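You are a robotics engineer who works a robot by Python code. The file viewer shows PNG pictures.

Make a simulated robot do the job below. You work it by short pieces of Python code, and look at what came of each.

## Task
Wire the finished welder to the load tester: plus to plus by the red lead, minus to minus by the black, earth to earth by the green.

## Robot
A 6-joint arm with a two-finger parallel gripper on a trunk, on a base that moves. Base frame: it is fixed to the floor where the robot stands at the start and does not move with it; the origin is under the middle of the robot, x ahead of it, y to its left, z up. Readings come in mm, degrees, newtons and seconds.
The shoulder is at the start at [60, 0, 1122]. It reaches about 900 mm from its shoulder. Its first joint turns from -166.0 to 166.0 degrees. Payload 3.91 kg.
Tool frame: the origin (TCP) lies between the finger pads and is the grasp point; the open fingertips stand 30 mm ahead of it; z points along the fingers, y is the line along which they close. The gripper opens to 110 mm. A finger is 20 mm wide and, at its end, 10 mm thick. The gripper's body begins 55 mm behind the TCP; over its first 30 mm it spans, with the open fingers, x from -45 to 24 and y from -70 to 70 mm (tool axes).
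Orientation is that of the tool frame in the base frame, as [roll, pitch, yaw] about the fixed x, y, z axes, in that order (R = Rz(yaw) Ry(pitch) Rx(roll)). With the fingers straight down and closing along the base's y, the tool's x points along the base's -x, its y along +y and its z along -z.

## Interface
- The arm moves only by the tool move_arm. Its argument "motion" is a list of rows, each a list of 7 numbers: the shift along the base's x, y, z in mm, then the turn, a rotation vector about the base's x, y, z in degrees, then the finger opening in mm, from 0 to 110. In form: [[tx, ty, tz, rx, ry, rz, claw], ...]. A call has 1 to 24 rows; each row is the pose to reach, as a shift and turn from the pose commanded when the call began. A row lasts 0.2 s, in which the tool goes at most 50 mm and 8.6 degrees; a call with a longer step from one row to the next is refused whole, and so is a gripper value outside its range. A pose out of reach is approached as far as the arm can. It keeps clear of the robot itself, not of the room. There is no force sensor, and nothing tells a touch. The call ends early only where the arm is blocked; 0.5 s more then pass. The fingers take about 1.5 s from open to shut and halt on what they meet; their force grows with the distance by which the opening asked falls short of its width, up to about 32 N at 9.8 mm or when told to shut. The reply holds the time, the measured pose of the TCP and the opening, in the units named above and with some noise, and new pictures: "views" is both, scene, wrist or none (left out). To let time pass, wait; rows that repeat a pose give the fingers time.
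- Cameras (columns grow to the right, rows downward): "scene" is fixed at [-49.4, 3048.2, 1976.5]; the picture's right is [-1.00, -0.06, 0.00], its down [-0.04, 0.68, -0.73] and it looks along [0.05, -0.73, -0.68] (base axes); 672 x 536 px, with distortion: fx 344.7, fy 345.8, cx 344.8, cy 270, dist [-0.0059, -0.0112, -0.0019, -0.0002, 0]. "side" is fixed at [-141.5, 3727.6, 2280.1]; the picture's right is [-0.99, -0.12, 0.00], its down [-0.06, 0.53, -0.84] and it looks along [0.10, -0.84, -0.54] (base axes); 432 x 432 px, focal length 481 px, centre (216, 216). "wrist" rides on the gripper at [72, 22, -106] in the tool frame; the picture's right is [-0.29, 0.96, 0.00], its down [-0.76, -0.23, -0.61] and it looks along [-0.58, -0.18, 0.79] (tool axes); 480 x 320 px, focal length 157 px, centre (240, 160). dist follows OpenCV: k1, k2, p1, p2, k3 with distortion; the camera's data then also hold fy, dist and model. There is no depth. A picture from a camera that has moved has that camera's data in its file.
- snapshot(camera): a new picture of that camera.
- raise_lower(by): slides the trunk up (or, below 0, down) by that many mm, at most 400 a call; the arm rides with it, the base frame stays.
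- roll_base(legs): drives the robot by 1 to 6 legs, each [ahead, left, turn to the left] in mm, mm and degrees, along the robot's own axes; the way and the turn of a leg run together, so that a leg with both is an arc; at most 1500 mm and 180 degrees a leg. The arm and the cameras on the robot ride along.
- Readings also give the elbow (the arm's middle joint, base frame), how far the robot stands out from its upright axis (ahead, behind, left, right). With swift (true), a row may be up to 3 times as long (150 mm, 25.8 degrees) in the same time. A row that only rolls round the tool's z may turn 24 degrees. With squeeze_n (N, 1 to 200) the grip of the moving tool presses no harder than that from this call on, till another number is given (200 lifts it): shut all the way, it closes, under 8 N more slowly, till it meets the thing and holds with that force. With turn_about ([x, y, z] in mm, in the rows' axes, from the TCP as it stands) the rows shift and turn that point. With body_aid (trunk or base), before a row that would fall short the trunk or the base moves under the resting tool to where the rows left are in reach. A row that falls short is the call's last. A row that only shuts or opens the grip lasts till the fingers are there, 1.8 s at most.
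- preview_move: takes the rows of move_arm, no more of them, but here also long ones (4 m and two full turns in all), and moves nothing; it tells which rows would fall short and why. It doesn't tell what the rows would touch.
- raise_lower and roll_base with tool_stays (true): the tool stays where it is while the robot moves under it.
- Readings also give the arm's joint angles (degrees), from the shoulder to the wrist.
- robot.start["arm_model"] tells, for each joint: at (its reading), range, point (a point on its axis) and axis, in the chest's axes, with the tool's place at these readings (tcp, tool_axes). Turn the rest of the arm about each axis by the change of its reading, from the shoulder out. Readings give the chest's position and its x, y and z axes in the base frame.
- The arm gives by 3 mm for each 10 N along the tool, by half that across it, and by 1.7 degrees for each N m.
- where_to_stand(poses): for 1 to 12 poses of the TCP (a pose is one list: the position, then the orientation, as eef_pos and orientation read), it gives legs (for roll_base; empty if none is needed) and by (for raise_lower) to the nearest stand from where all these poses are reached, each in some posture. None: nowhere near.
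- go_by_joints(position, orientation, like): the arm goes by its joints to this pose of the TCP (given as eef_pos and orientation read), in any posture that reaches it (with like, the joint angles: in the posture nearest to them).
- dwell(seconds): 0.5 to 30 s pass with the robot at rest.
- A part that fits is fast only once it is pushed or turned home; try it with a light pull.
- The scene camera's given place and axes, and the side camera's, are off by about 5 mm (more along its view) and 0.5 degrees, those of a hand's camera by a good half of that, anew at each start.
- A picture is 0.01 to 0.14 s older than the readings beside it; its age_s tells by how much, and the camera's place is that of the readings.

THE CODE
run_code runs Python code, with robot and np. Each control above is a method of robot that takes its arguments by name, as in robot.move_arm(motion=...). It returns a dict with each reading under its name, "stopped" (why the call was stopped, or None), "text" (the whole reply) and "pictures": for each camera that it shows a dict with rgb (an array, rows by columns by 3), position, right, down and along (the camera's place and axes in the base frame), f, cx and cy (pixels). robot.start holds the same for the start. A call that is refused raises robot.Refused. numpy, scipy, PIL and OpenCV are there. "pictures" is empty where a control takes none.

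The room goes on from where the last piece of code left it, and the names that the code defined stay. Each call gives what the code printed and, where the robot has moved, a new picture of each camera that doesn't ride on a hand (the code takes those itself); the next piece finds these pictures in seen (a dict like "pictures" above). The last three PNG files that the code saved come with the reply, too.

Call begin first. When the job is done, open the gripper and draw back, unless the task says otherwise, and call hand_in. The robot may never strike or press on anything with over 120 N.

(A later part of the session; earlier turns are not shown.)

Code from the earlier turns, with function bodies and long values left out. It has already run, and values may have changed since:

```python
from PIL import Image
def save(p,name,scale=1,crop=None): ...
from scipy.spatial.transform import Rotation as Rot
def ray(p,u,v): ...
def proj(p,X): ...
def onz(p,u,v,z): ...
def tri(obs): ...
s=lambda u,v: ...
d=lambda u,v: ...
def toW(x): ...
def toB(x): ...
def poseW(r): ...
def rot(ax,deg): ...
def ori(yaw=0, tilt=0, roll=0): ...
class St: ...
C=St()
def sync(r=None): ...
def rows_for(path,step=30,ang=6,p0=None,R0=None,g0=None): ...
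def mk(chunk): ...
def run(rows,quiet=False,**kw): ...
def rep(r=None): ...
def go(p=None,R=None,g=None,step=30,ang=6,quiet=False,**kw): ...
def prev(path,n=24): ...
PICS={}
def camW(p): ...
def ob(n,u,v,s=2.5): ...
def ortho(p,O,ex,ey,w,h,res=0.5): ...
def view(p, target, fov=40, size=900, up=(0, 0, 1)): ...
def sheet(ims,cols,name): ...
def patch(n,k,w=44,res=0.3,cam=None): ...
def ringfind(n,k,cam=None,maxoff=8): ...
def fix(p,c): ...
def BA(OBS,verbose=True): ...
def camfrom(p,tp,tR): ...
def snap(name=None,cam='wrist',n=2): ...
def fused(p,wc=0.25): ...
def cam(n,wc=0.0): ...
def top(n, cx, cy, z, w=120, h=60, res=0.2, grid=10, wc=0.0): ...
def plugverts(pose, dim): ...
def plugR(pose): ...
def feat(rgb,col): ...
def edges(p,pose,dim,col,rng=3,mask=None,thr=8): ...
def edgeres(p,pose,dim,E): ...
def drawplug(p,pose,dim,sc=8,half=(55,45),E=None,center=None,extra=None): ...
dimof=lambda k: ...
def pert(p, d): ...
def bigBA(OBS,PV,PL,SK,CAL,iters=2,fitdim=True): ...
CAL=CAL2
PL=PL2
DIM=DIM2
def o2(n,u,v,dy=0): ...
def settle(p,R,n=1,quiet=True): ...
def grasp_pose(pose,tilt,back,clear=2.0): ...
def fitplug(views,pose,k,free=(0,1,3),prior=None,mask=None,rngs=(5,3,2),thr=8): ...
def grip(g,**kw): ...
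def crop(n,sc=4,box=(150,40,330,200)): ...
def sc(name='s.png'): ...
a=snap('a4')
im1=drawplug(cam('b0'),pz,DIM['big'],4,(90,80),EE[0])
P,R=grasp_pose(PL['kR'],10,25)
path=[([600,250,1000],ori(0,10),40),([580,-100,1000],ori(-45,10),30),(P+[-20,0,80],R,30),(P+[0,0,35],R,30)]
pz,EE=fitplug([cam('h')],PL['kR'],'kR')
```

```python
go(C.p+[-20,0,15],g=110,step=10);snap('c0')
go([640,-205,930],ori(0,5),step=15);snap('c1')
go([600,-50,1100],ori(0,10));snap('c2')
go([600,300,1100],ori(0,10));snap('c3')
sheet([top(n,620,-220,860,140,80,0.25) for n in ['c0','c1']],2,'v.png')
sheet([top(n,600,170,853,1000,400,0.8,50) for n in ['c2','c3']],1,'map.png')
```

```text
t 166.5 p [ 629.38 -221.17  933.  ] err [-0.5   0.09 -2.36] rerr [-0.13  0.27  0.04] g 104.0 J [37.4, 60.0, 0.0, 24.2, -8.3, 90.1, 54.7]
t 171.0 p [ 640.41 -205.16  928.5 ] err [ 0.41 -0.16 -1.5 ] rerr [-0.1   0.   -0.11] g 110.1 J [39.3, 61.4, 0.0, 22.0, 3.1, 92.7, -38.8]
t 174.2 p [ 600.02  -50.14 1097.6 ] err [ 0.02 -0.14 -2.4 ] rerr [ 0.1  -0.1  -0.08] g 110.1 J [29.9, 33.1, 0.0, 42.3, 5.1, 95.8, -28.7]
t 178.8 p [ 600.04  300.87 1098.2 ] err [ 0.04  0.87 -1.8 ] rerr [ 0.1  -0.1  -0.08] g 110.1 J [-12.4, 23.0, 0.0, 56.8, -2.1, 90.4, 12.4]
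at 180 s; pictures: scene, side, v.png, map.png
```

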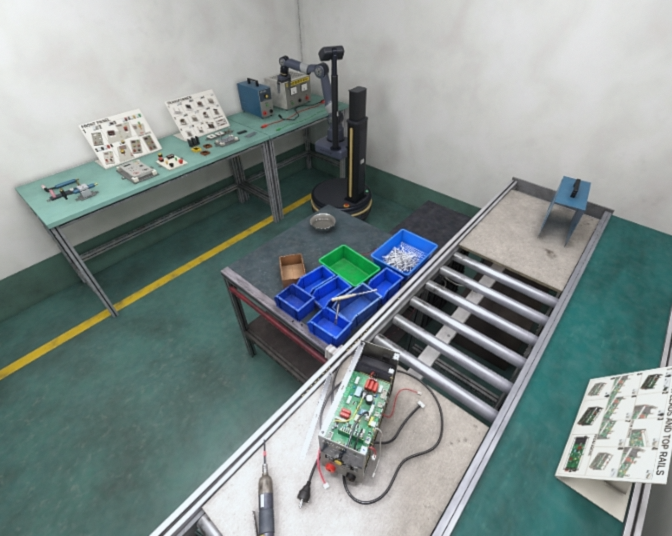

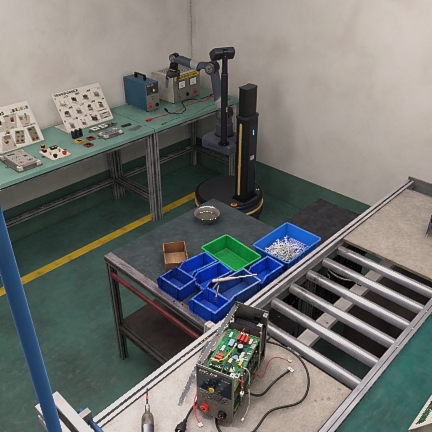

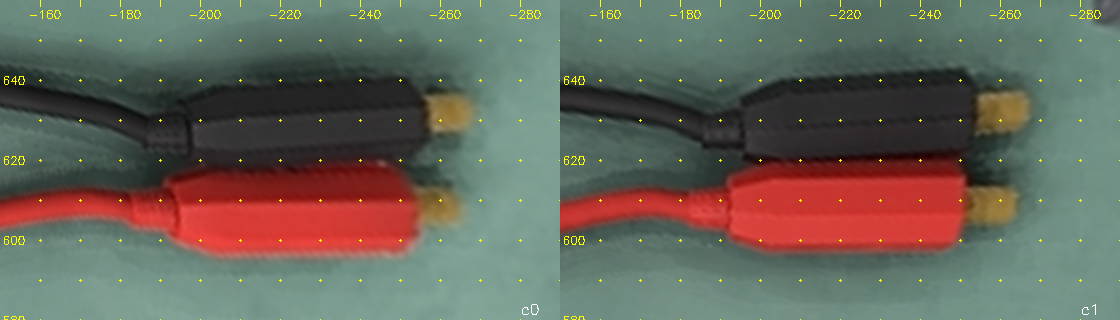

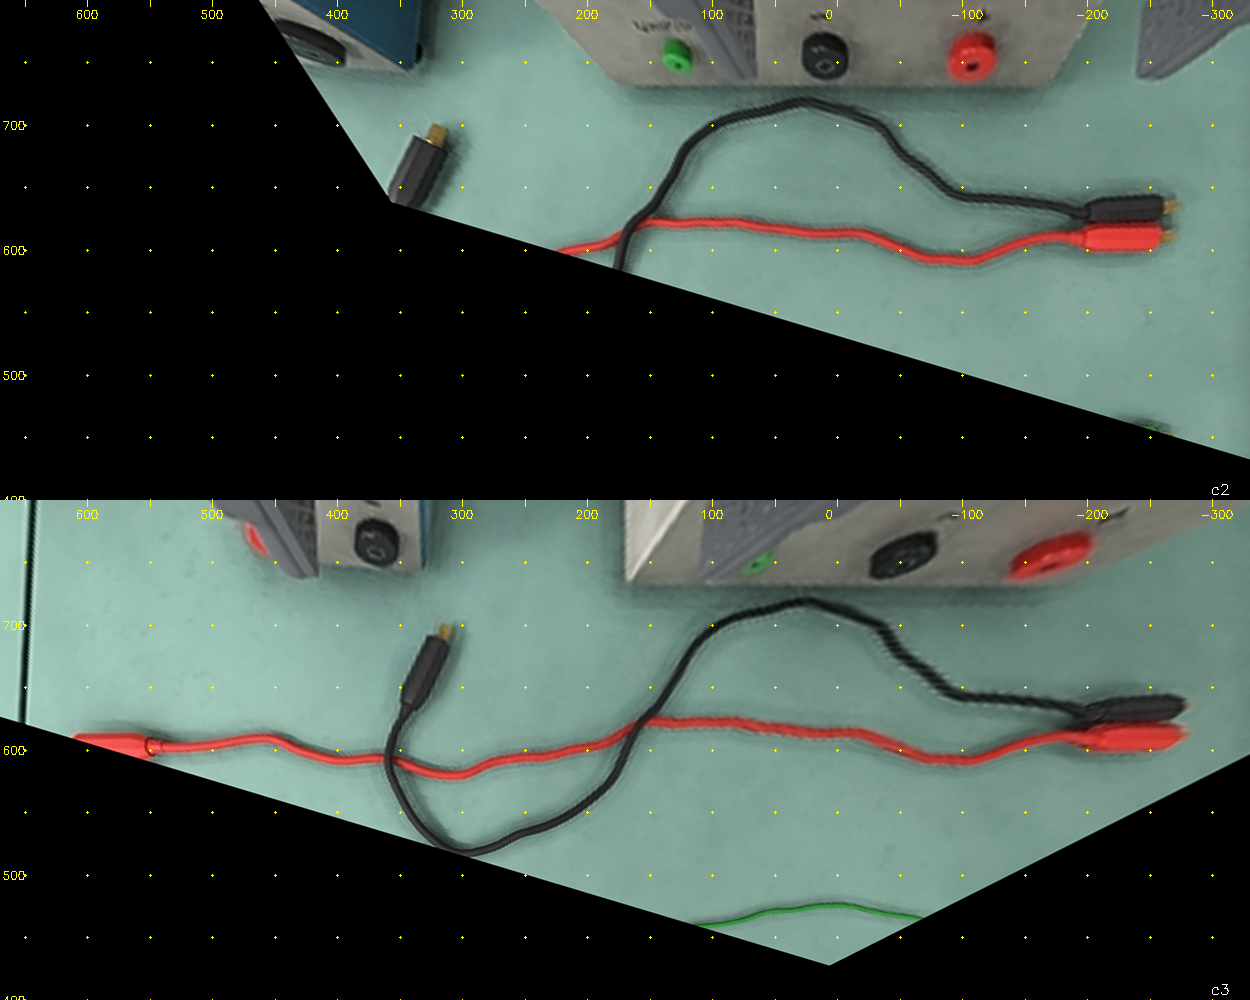

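```python
PL['kL']=fitplug([cam('b0'),cam('c3')],[682,320,860,-25,0],'kL')[0]
R=ori(-98,0);P=np.array([636,-150,882.])
run(rows_for([([600,0,1020],ori(-45,5),18),(P+[0,0,50],R,18)],25,6));settle(P+[0,0,50],R)
snap('h');a=top('h',630,-170,855,160,100,0.2);Image.fromarray(a).save('v.png');print(PICS['h']['tp'])
```

```text
kL fit [681.41 319.39 860.   -26.09   0.  ] n [37, 19] rms 0.14
t 184.7 p [ 636.09 -150.66  929.1 ] err [ 0.09 -0.66 -2.9 ] rerr [-0.1   0.01 -0.3 ] g 17.8 J [34.6, 55.6, 0.0, 32.4, -0.1, 91.9, 63.8]
[ 635.06 -148.58  934.95]
at 188 s; pictures: scene, side, v.png
```

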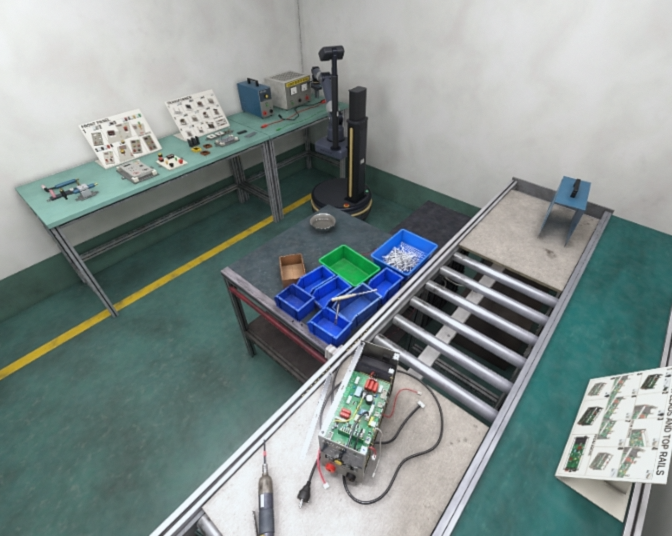

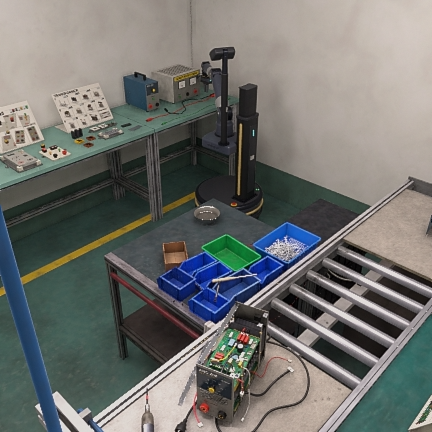

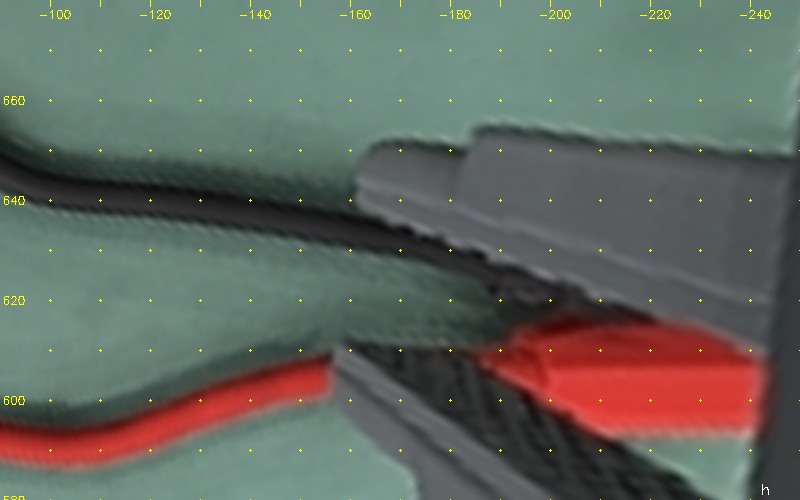

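```python
def rd(n=1):
    for i in range(n):
        r=robot.dwell(seconds=0.5);C.last=r;p,Rm=poseW(r)
        print('  t',r['time'],'cmd',C.p,'err',p-C.p,np.degrees(Rot.from_matrix(Rm@C.R.T).as_rotvec()),r['chest position'],r['trunk travel left (down, up)'])
rd(2)
for d in [[0,0,0],[0,0,-2],[0,0,-2],[0,0,2],[0,0,2],[0,2,0],[0,-2,0],[0,0,0],[0,0,-10],[0,0,0]]:
    go(C.p+d,quiet=True);print(d);rd(2)
```

```text
t 188.0 cmd [ 635.63 -149.29  935.2 ] err [-0.57  0.71 -0.2 ] [-0.17  0.02 -0.24] [164.9, 130.8, 923.8] [-362.0, 228.0]
  t 188.6 cmd [ 635.63 -149.29  935.2 ] err [-0.57  0.71 -0.2 ] [-0.17  0.02 -0.24] [164.9, 130.8, 923.8] [-362.0, 228.0]
[0, 0, 0]
  t 189.3 cmd [ 635.63 -149.29  935.2 ] err [-0.57  0.71 -0.2 ] [-0.17  0.02 -0.24] [164.9, 130.8, 923.8] [-362.0, 228.0]
  t 189.8 cmd [ 635.63 -149.29  935.2 ] err [-0.57  0.71 -0.2 ] [-0.17  0.02 -0.24] [164.9, 130.8, 923.8] [-362.0, 228.0]
[0, 0, -2]
  t 190.8 cmd [ 635.63 -149.29  933.2 ] err [-0.58  2.51 -2.  ] [-0.17  0.02 -0.24] [164.9, 130.8, 923.8] [-362.0, 228.0]
  t 191.3 cmd [ 635.63 -149.29  933.2 ] err [-0.58  2.51 -2.  ] [-0.17  0.02 -0.24] [164.9, 130.8, 923.8] [-362.0, 228.0]
[0, 0, -2]
  t 192.3 cmd [ 635.63 -149.29  931.2 ] err [-0.23 -0.15 -2.  ] [-0.17  0.02 -0.24] [164.9, 130.8, 923.8] [-362.0, 228.0]
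  t 192.8 cmd [ 635.63 -149.29  931.2 ] err [-0.23 -0.15 -1.9 ] [-0.17  0.02 -0.24] [164.9, 130.8, 923.8] [-362.0, 228.0]
[0, 0, 2]
  t 193.8 cmd [ 635.63 -149.29  933.2 ] err [ 1.62  1.22 -1.5 ] [-0.17  0.02 -0.24] [164.9, 130.8, 923.8] [-362.0, 228.0]
  t 194.3 cmd [ 635.63 -149.29  933.2 ] err [ 1.62  1.22 -1.6 ] [-0.17  0.02 -0.24] [164.9, 130.8, 923.8] [-362.0, 228.0]
[0, 0, 2]
  t 195.5 cmd [ 635.63 -149.29  935.2 ] err [ 0.23  0.77 -0.9 ] [-0.17  0.02 -0.24] [164.9, 130.8, 923.8] [-362.0, 228.0]
  t 196.0 cmd [ 635.63 -149.29  935.2 ] err [ 0.23  0.77 -1.  ] [-0.17  0.02 -0.24] [164.9, 130.8, 923.8] [-362.0, 228.0]
[0, 2, 0]
  t 196.9 cmd [ 635.63 -147.29  935.2 ] err [ 1.25  1.38 -1.  ] [-0.17  0.02 -0.24] [164.9, 130.8, 923.8] [-362.0, 228.0]
  t 197.4 cmd [ 635.63 -147.29  935.2 ] err [ 1.16  1.32 -1.1 ] [-0.17  0.02 -0.24] [164.9, 130.8, 923.8] [-362.0, 228.0]
[0, -2, 0]
  t 198.4 cmd [ 635.63 -149.29  935.2 ] err [ 0.18  0.85 -1.2 ] [-0.17  0.02 -0.34] [164.9, 130.8, 923.8] [-362.0, 228.0]
  t 198.9 cmd [ 635.63 -149.29  935.2 ] err [ 0.18  0.85 -1.2 ] [-0.17  0.02 -0.24] [164.9, 130.8, 923.8] [-362.0, 228.0]
[0, 0, 0]
  t 199.7 cmd [ 635.63 -149.29  935.2 ] err [ 0.18  0.85 -1.2 ] [-0.17  0.02 -0.24] [164.9, 130.8, 923.8] [-362.0, 228.0]
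  t 200.2 cmd [ 635.63 -149.29  935.2 ] err [ 0.18  0.85 -1.2 ] [-0.17  0.02 -0.24] [164.9, 130.8, 923.8] [-362.0, 228.0]
[0, 0, -10]
  t 201.4 cmd [ 635.63 -149.29  925.2 ] err [-1.1   0.59 -2.4 ] [-0.17  0.02 -0.24] [164.9, 130.8, 923.8] [-362.0, 228.0]
  t 201.9 cmd [ 635.63 -149.29  925.2 ] err [-0.96  0.57 -2.4 ] [-0.17  0.02 -0.24] [164.9, 130.8, 923.8] [-362.0, 228.0]
[0, 0, 0]
  t 202.6 cmd [ 635.63 -149.29  925.2 ] err [-1.04  0.51 -2.4 ] [-0.17  0.02 -0.24] [164.9, 130.8, 923.8] [-362.0, 228.0]
  t 203.1 cmd [ 635.63 -149.29  925.2 ] err [-0.96  0.57 -2.4 ] [-0.17  0.02 -0.24] [164.9, 130.8, 923.8] [-362.0, 228.0]
at 203 s; pictures: scene, side
```

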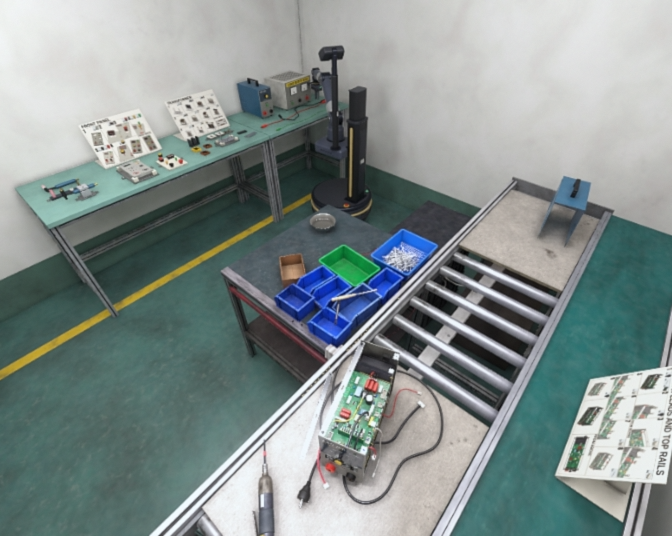

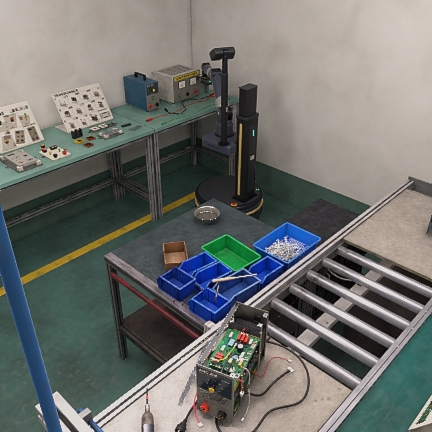

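```python
go([635.3,-151,883.4],step=8)
grip(0,squeeze_n=15)
go(C.p+[8,8,8],step=5)
go(C.p+[14,70,0],ori(-95,0),step=8)
snap('h');save(PICS['h'],'w.png',2)
```

```text
t 204.8 p [ 635.09 -150.25  882.  ] err [-0.21  0.75 -1.4 ] rerr [-0.17  0.02 -0.34] g 17.8 J [34.6, 56.7, 0.0, 38.7, -0.2, 84.5, 63.6]
t 206.4 p [ 635.37 -150.3   881.8 ] err [ 0.07  0.7  -1.6 ] rerr [-0.14  0.22  0.16] g 6.1 J [34.6, 56.9, 0.0, 38.4, -0.2, 84.8, 63.3]
t 207.5 p [ 644.07 -142.63  890.3 ] err [ 0.77  0.37 -1.1 ] rerr [-0.24  0.23  0.16] g 6.1 J [33.5, 57.0, 0.0, 36.6, -0.2, 86.3, 64.4]
t 209.6 p [657.39 -71.88 890.3 ] err [ 0.09  1.12 -1.1 ] rerr [-0.08  0.21 -0.3 ] g 6.1 J [27.3, 52.5, 0.0, 45.0, -0.2, 82.6, 68.1]
at 211 s; pictures: scene, side, w.png
```

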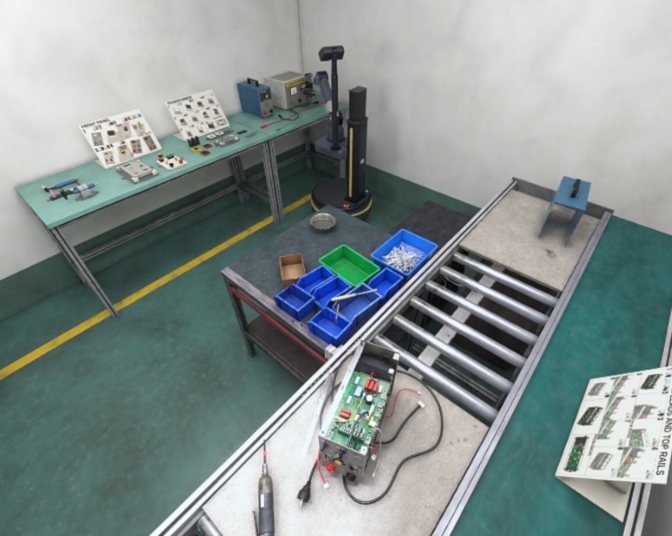

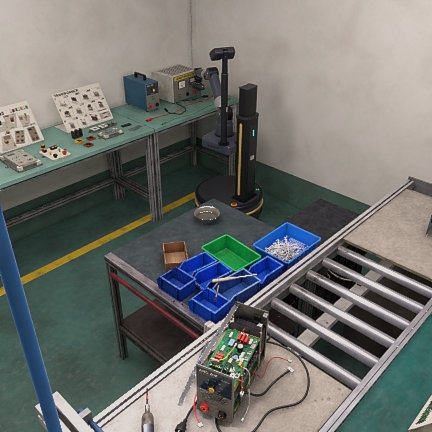

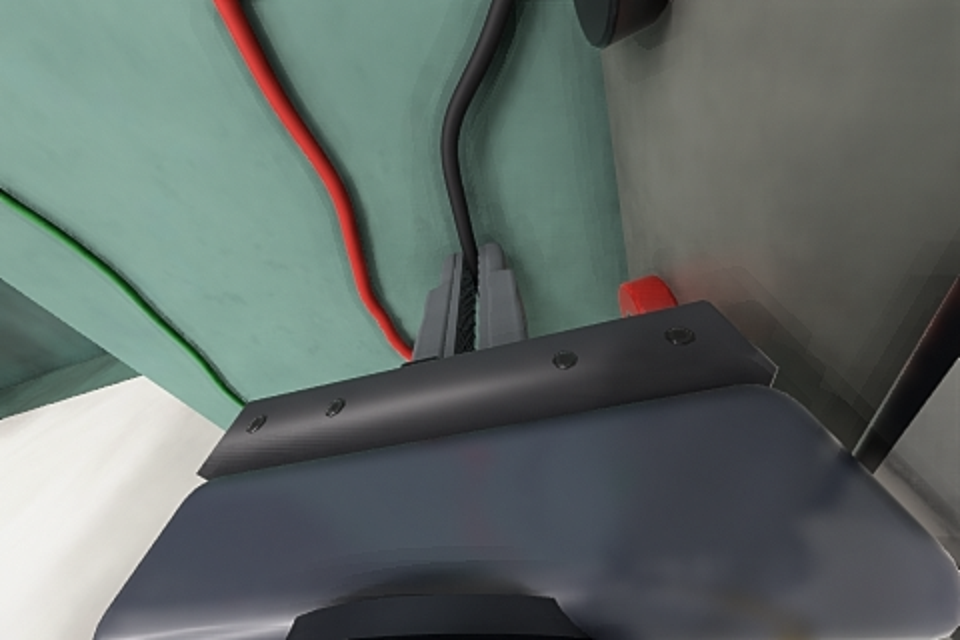

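```python
go([625,-72,895],step=8)
run(rows_for([([590,-60,925],ori(-70,0),0),([540,-10,925],ori(-20,0),0),([560,10,905],ori(0,0),0)],10,4))
snap('h');save(PICS['h'],'w.png',2);sc()
```

```text
t 212.1 p [625.87 -70.95 893.6 ] err [ 0.87  1.05 -1.4 ] rerr [-0.08  0.21 -0.3 ] g 6.1 J [28.6, 47.2, 0.0, 53.9, -0.2, 79.0, 66.8]
t 218.0 p [560.18   9.46 903.8 ] err [ 0.18 -0.54 -1.2 ] rerr [ 0.1 -0.1 -0.1] g 6.1 J [23.9, 32.3, 0.0, 76.9, 0.1, 70.9, -23.8]
at 219 s; pictures: scene, side, w.png, s.png
```

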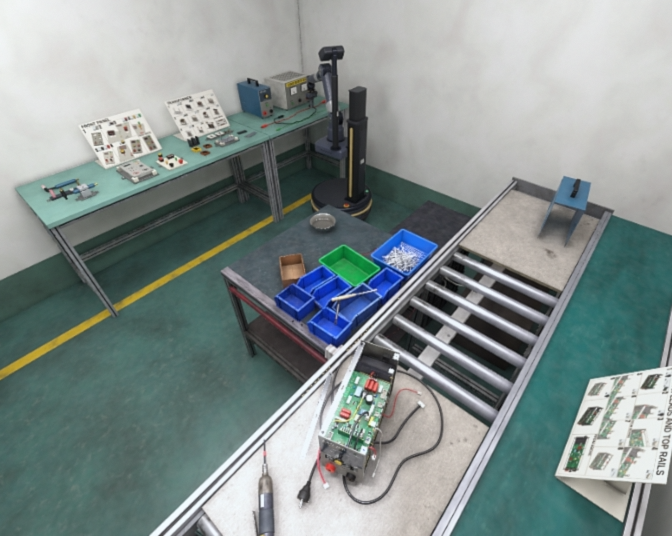

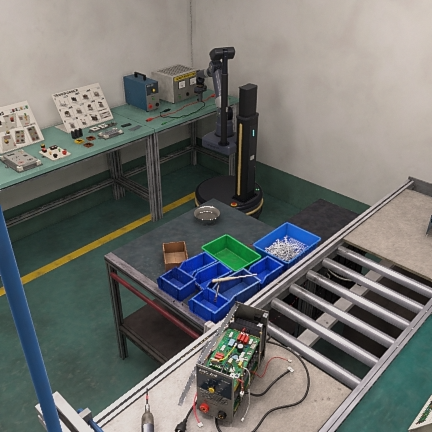

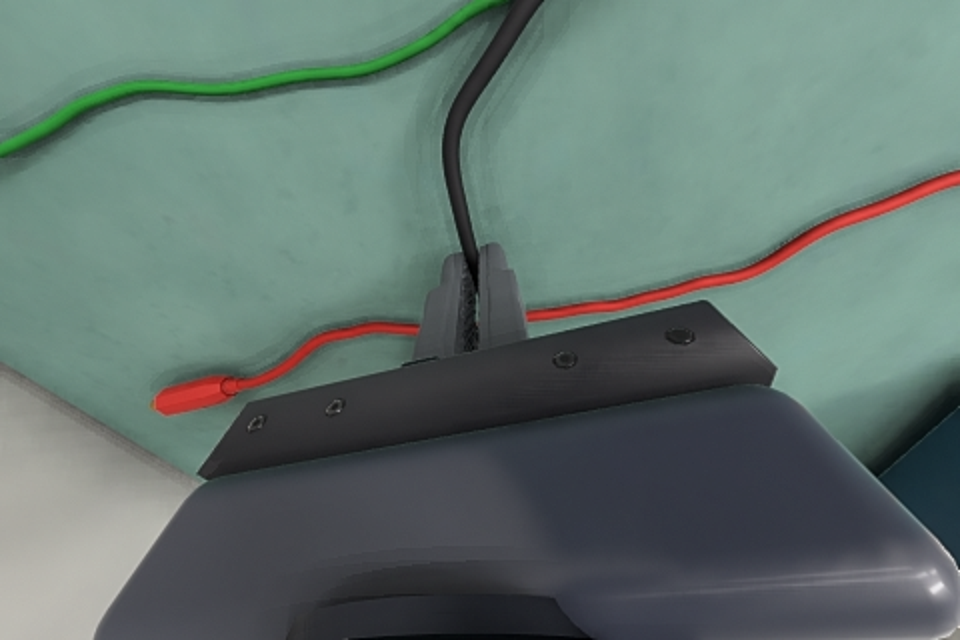

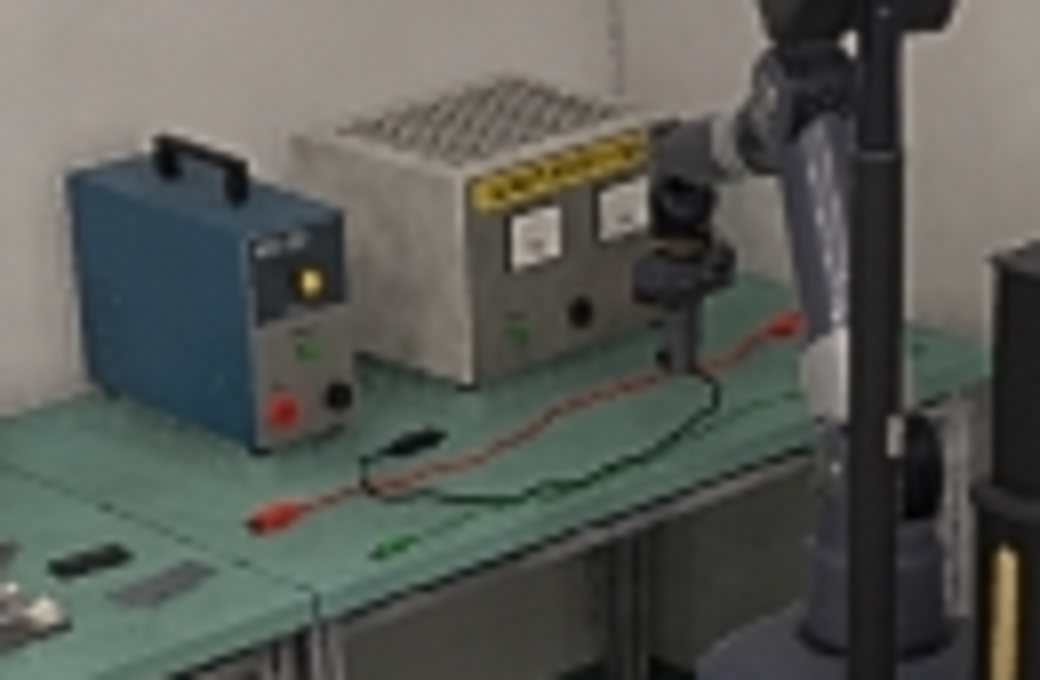

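```python
run(rows_for([([585,30,895],ori(0,0),0),([585,30,886],ori(0,0),0)],6,4))
grip(14,squeeze_n=200);grip(30)
go(C.p+[-5,0,60],g=110,step=10);snap('d0')
go([560,0,1100],ori(0,0));snap('d1')
go([560,330,1100],ori(0,0));snap('d2')
sheet([top(n,580,170,853,1000,400,0.8,50) for n in ['d1','d2']],1,'map.png')
```

```text
t 221.1 p [585.22  30.46 884.9 ] err [ 0.22  0.46 -1.1 ] rerr [ 0.1 -0.1 -0.1] g 6.1 J [20.6, 35.6, 0.0, 75.1, 0.2, 69.2, -20.5]
t 222.4 p [584.44  30.9  885.2 ] err [-0.56  0.9  -0.8 ] rerr [ 0.1 -0.1 -0.1] g 13.8 J [20.5, 35.6, 0.0, 75.1, 0.2, 69.3, -20.4]
t 223.7 p [584.25  30.65 884.8 ] err [-0.75  0.65 -1.2 ] rerr [ 0.1 -0.  -0.1] g 30.0 J [20.6, 35.7, 0.0, 75.1, 0.1, 69.3, -20.5]
t 225.6 p [580.17  30.79 944.5 ] err [ 0.17  0.79 -1.5 ] rerr [-0.   0.  -0.1] g 109.6 J [20.6, 31.4, 0.0, 70.7, -0.1, 77.8, -20.5]
t 228.4 p [ 561.19    1.7  1098.1 ] err [ 1.19  1.7  -1.9 ] rerr [-0.   0.  -0.1] g 109.6 J [24.8, 28.2, 0.0, 49.1, -0.1, 102.7, -24.7]
t 232.6 p [ 561.06  328.26 1098.4 ] err [ 1.06 -1.74 -1.6 ] rerr [-0.   0.  -0.1] g 109.6 J [-16.2, 23.7, 0.0, 55.3, -0.1, 101.0, 16.3]
at 234 s; pictures: scene, side, map.png
```

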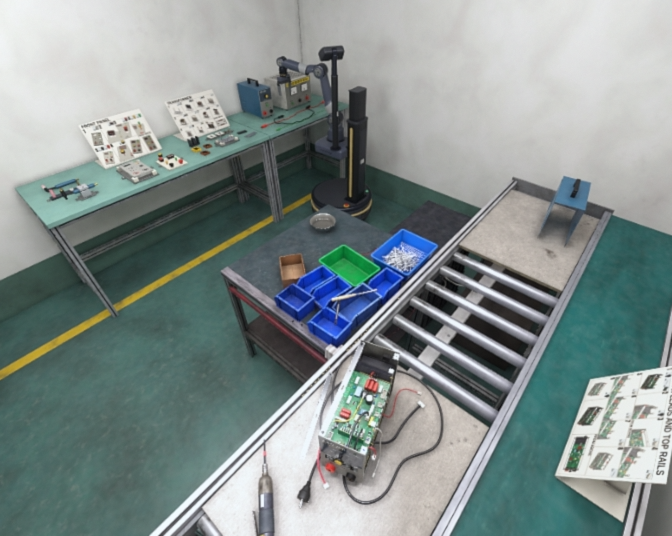

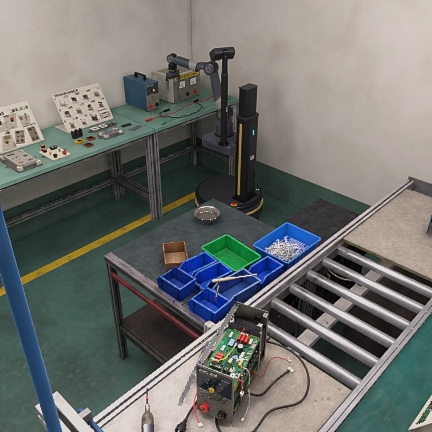

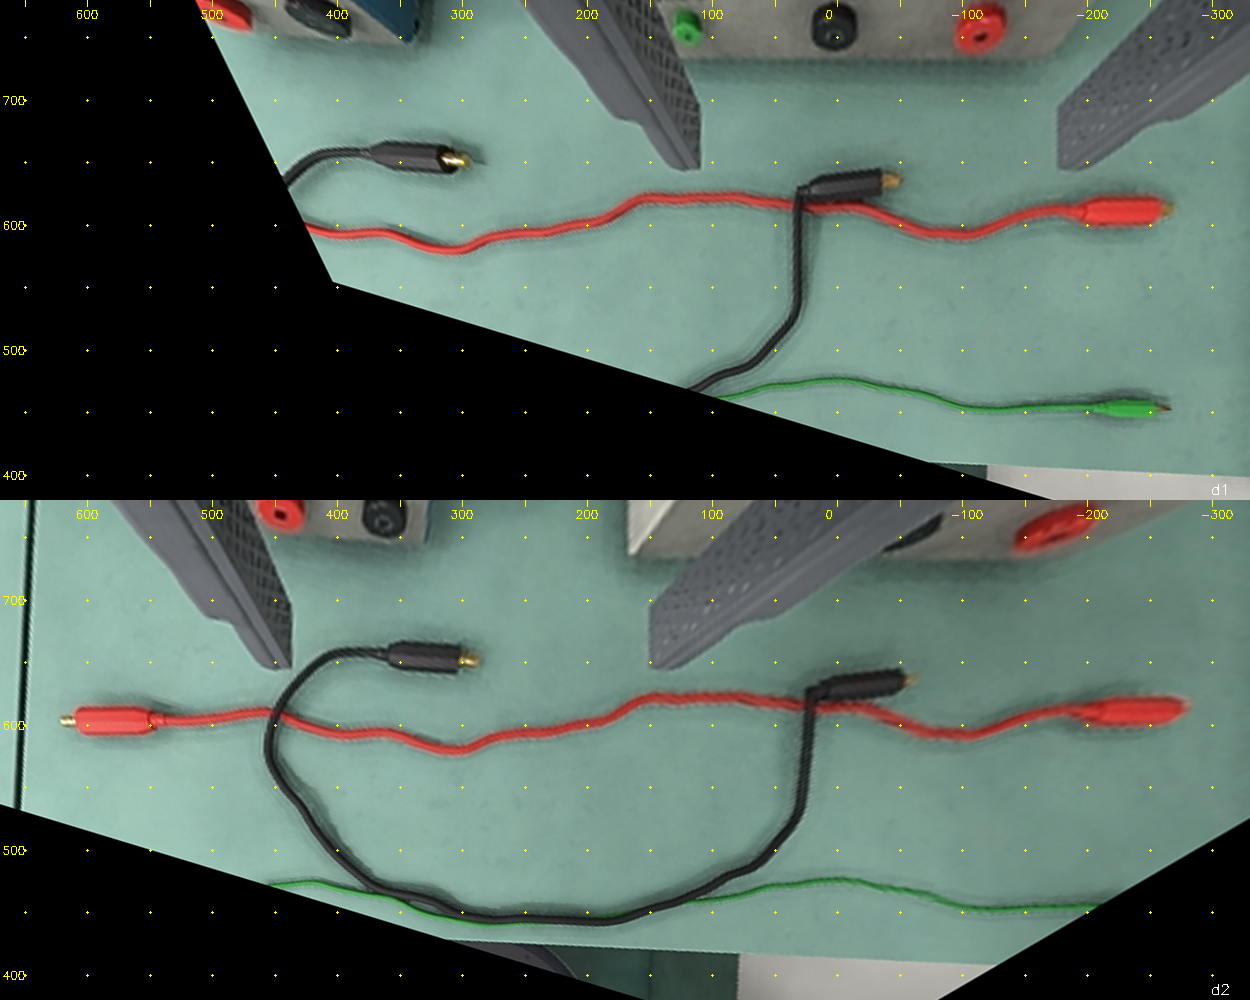

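```python
def camc(n):
    p=PICS[n];q=camfrom(p,p['cp'],p['cR']);return fix(q,CAL)
BZ=np.array([0,0,-1.4])
def camb(n):
    p=PICS[n];q=camfrom(p,p['cp']+BZ,p['cR']);return fix(q,CAL)
pz,EE=fitplug([camb('d2')],[652,302,860,-91,0],'kL')
P,R=grasp_pose(pz,5,25)
path=[([600,330,1000],ori(-60,5),36),(P+[0,0,35]-BZ,R,36)]
prev(path);run(rows_for(path,20,6))
snap('h');pz,EE=fitplug([camb('h')],pz,'kL')
Image.fromarray(drawplug(camb('h'),pz,DIM['big'],4,(130,80),EE[0])).save('v.png')
```

```text
kL fit [647.87 305.78 860.   -94.12   0.  ] n [16] rms 0.06
every row is in reach
t 237.6 p [650.9  332.77 918.2 ] err [ 1.09  0.06 -0.96] rerr [0.   0.   0.02] g 36.3 J [-15.6, 42.4, 0.0, 58.1, -4.7, 81.3, 110.6]
kL fit [647.39 304.51 860.   -94.45   0.  ] n [28] rms 0.14
at 239 s; pictures: scene, side, v.png
```

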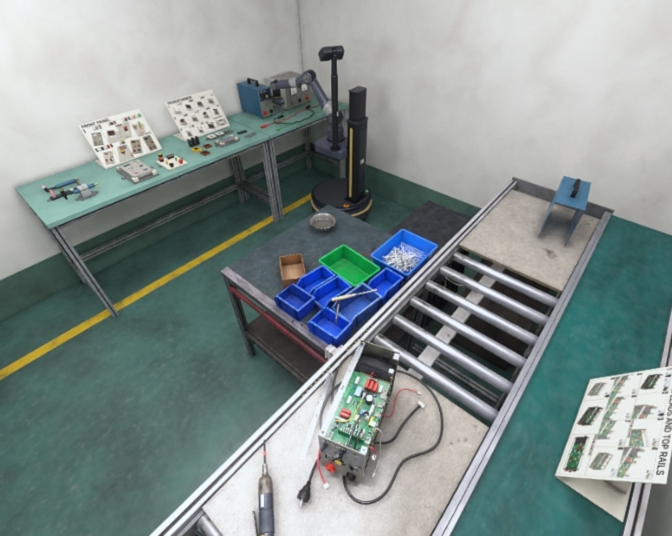

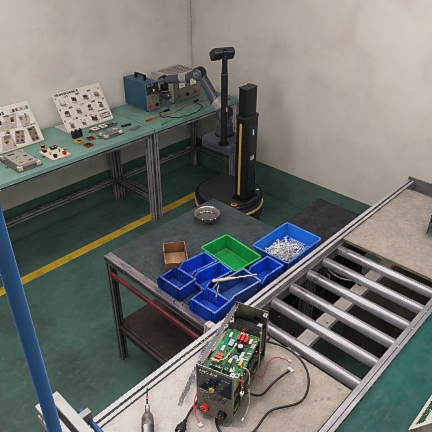

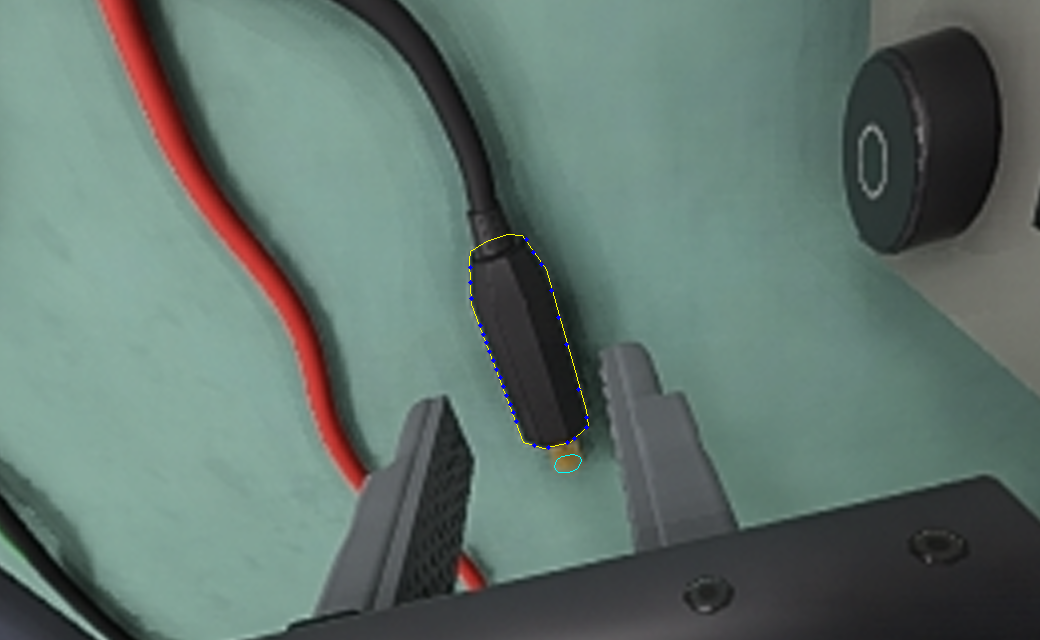

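```python
P,R=grasp_pose(pz,5,25)
go(P-BZ,R,step=8);grip(0)
z0=C.p[2]
run(rows_for([(C.p+[0,0,15],R,0),([665,290,z0+20],ori(-55,5),0),([690,270,z0+15],ori(-15,5),0),([700,270,z0+8],ori(-10,5),0),([700,270,z0],ori(-10,5),0)],8,4))
grip(24);grip(36)
go(C.p+[-8,0,50],step=10);snap('d0')
go([560,330,1100],ori(0,0),110);snap('d2')
sheet([top(n,580,170,853,1000,400,0.8,50) for n in ['d2']],1,'map.png')
```

```text
t 239.9 p [649.38 331.26 883.5 ] err [-0.1  -0.16 -0.66] rerr [-0.09  0.11 -0.16] g 36.3 J [-15.5, 44.1, 0.0, 61.3, -4.8, 76.5, 111.3]
t 241.4 p [649.55 331.37 883.8 ] err [ 0.07 -0.05 -0.36] rerr [-0.09  0.11 -0.16] g 19.4 J [-15.6, 44.2, 0.0, 61.2, -4.8, 76.6, 111.4]
t 248.0 p [699.94 269.71 882.9 ] err [-0.06 -0.29 -1.26] rerr [ 0.28 -0.15 -0.27] g 0.0 J [-7.1, 46.3, 0.0, 57.5, -1.3, 71.2, 17.8]
t 249.5 p [700.35 271.07 883.  ] err [ 0.35  1.07 -1.16] rerr [ 0.18 -0.13  0.22] g 24.2 J [-7.1, 46.2, 0.0, 57.5, -1.3, 71.2, 17.4]
t 250.8 p [700.55 270.96 883.1 ] err [ 0.55  0.96 -1.06] rerr [ 0.2  -0.03  0.22] g 35.8 J [-7.1, 46.3, 0.0, 57.4, -1.3, 71.3, 17.4]
t 252.4 p [692.18 269.42 932.6 ] err [ 0.18 -0.58 -1.56] rerr [ 0.18 -0.13  0.22] g 35.8 J [-7.2, 42.7, 0.0, 54.9, -1.3, 77.5, 17.3]
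t 256.0 p [ 559.69  329.39 1099.1 ] err [-0.31 -0.61 -0.9 ] rerr [ 0.1 -0.2  0.1] g 109.9 J [-16.2, 23.5, 0.0, 55.4, 0.1, 100.8, 16.2]
at 257 s; pictures: scene, side, map.png
```

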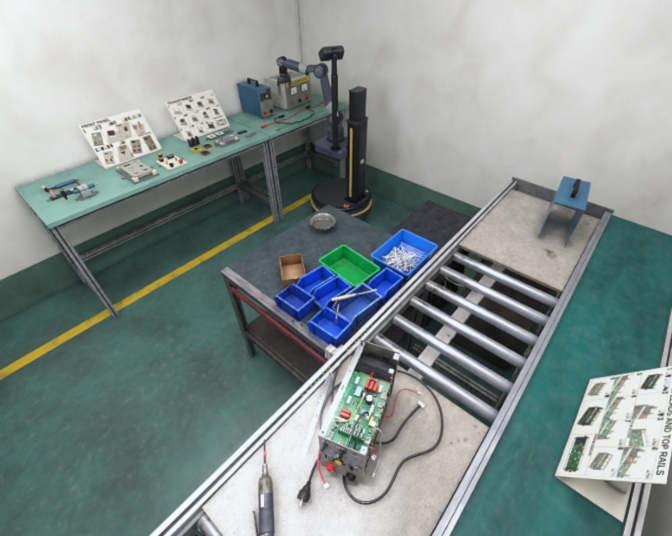

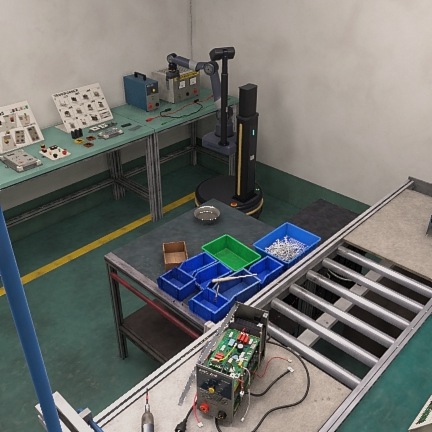

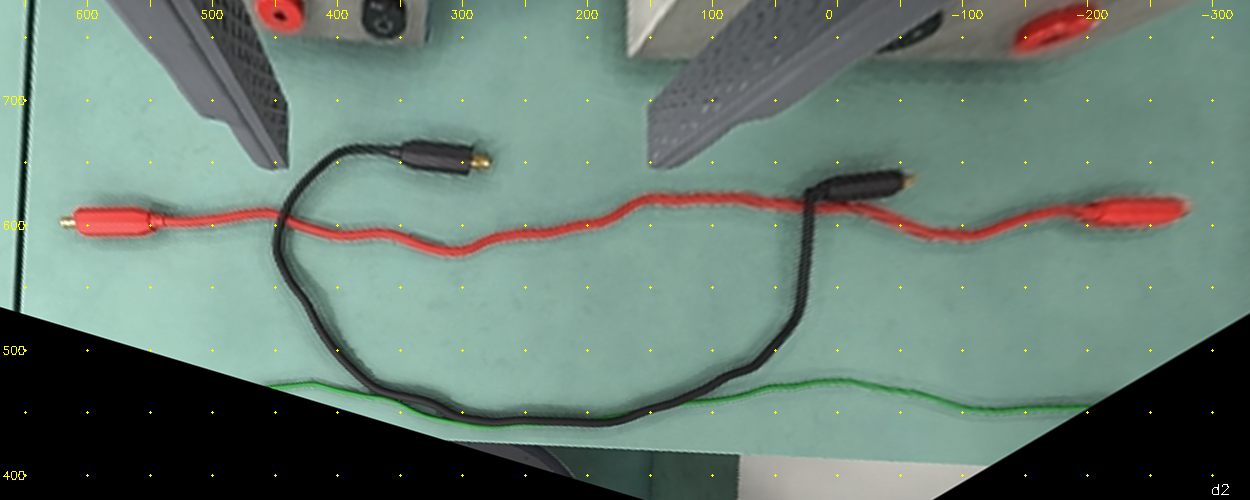

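```python
pz,EE=fitplug([camb('d2')],[648,294,860,-94,0],'kL')
P,R=grasp_pose(pz,5,25)
path=[([600,330,1000],ori(-60,5),36),(P+[0,0,35]-BZ,R,36)]
run(rows_for(path,20,6))
snap('h');pz,EE=fitplug([camb('h')],pz,'kL')
P,R=grasp_pose(pz,5,25)
go(P-BZ,R,step=8);snap('e0');grip(0);snap('e1');print(PICS['e1']['g'])
go(C.p+[0,0,6],step=3);snap('e2')
go(C.p+[0,0,12],step=4);snap('e3')
sheet([crop(n,3,(170,30,330,180)) for n in ['h','e0','e1','e2','e3']],3,'v.png')
```

```text
kL fit [646.49 294.44 860.   -96.79   0.  ] n [16] rms 0.06
t 261.1 p [649.3  321.19 918.5 ] err [-0.38 -0.05 -0.66] rerr [-0.2   0.02  0.09] g 35.6 J [-14.5, 41.9, 0.0, 58.8, -4.9, 81.1, 112.1]
kL fit [646.64 295.13 860.   -97.09   0.  ] n [31] rms 0.18
t 263.5 p [650.48 322.48 883.5 ] err [ 0.51  0.56 -0.66] rerr [-0.27  0.24 -0.23] g 35.6 J [-14.6, 44.0, 0.0, 61.7, -5.0, 76.5, 113.2]
t 265.7 p [650.43 322.2  881.1 ] err [ 0.46  0.29 -3.06] rerr [-0.27  0.23 -0.13] g 19.3 J [-14.6, 44.0, 0.0, 61.6, -5.0, 76.5, 113.2]
19.3
t 267.4 p [651.62 322.04 887.6 ] err [ 1.65  0.13 -2.56] rerr [-0.27  0.23 -0.13] g 19.3 J [-14.6, 43.7, 0.0, 61.1, -5.0, 77.4, 113.1]
t 269.4 p [650.76 322.42 900.8 ] err [ 0.79  0.51 -1.36] rerr [-0.29  0.14 -0.12] g 19.3 J [-14.6, 42.9, 0.0, 60.1, -5.0, 79.1, 112.9]
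at 270 s; pictures: scene, side, v.png
```

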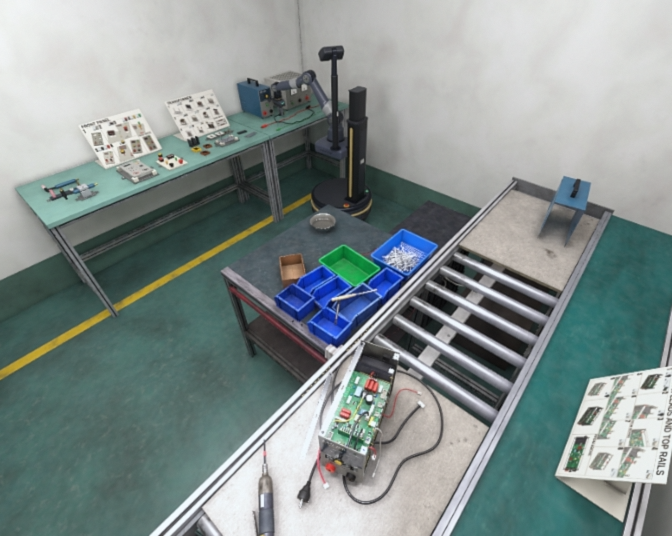

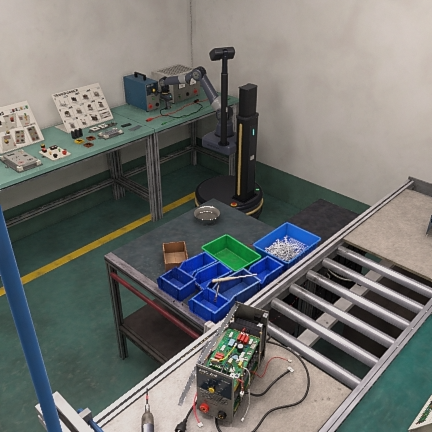

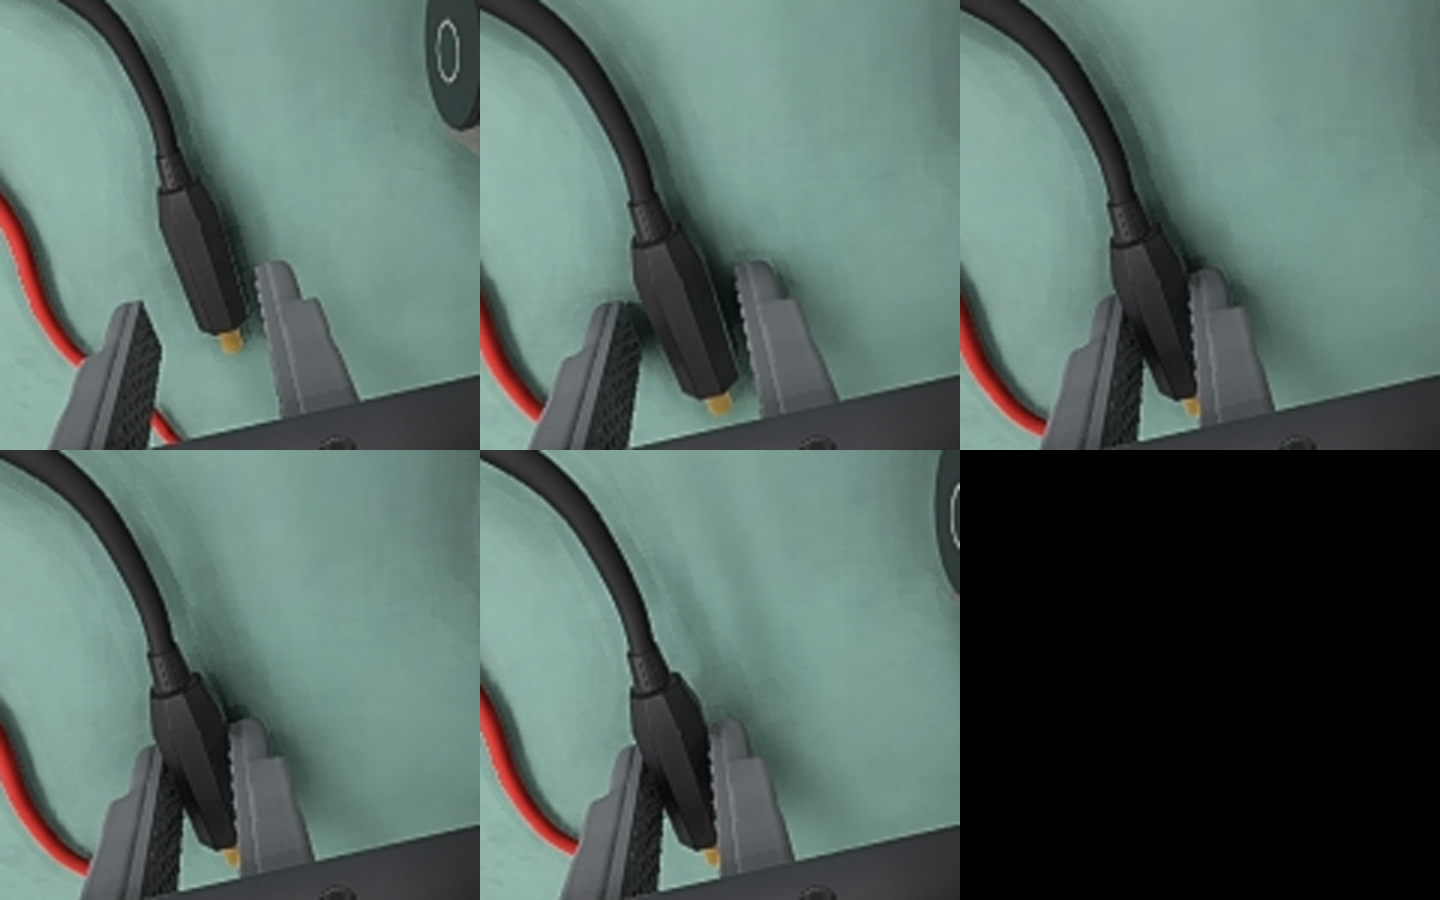

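```python
p0=C.p.copy();ims=[]
for i,(p,y) in enumerate([([653,315,905],-88),([657,305,907],-77),([661,297,908],-66),([665,290,908],-55),([672,283,908],-42),([680,276,908],-28)]):
    go(p,ori(y,5),step=5,ang=3);snap('e',n=1);ims.append(crop('e',2,(120,0,360,200)))
    if PICS['e']['g']<17: print('lost');break
sheet(ims,3,'v.png')
```

```text
t 271.7 p [653.52 315.11 903.5 ] err [ 0.52  0.11 -1.5 ] rerr [-0.2  -0.01  0.  ] g 19.3 J [-13.9, 42.5, 0.0, 60.3, -5.3, 78.3, 103.2]
t 273.3 p [658.84 305.08 905.6 ] err [ 1.84  0.08 -1.4 ] rerr [-0.17 -0.14 -0.09] g 19.2 J [-12.8, 42.1, 0.0, 60.8, -5.3, 77.0, 91.1]
t 275.0 p [661.16 297.35 906.1 ] err [ 0.16  0.35 -1.9 ] rerr [-0.18 -0.08 -0.1 ] g 19.2 J [-11.9, 41.8, 0.0, 61.0, -5.4, 76.2, 79.4]
t 276.8 p [664.71 291.91 906.  ] err [-0.29  1.91 -2.  ] rerr [-0.25 -0.17 -0.1 ] g 19.2 J [-11.0, 41.6, 0.0, 61.5, -5.0, 74.7, 67.5]
t 279.0 p [672.98 285.18 907.2 ] err [ 0.98  2.18 -0.8 ] rerr [-0.42 -0.02 -0.33] g 19.2 J [-9.9, 42.1, 0.0, 60.7, -4.4, 74.2, 53.4]
t 280.8 p [679.89 275.48 907.4 ] err [-0.11 -0.52 -0.6 ] rerr [-0.4  -0.12 -0.23] g 19.2 J [-8.7, 42.4, 0.0, 59.9, -3.5, 73.5, 37.9]
at 281 s; pictures: scene, side, v.png
```

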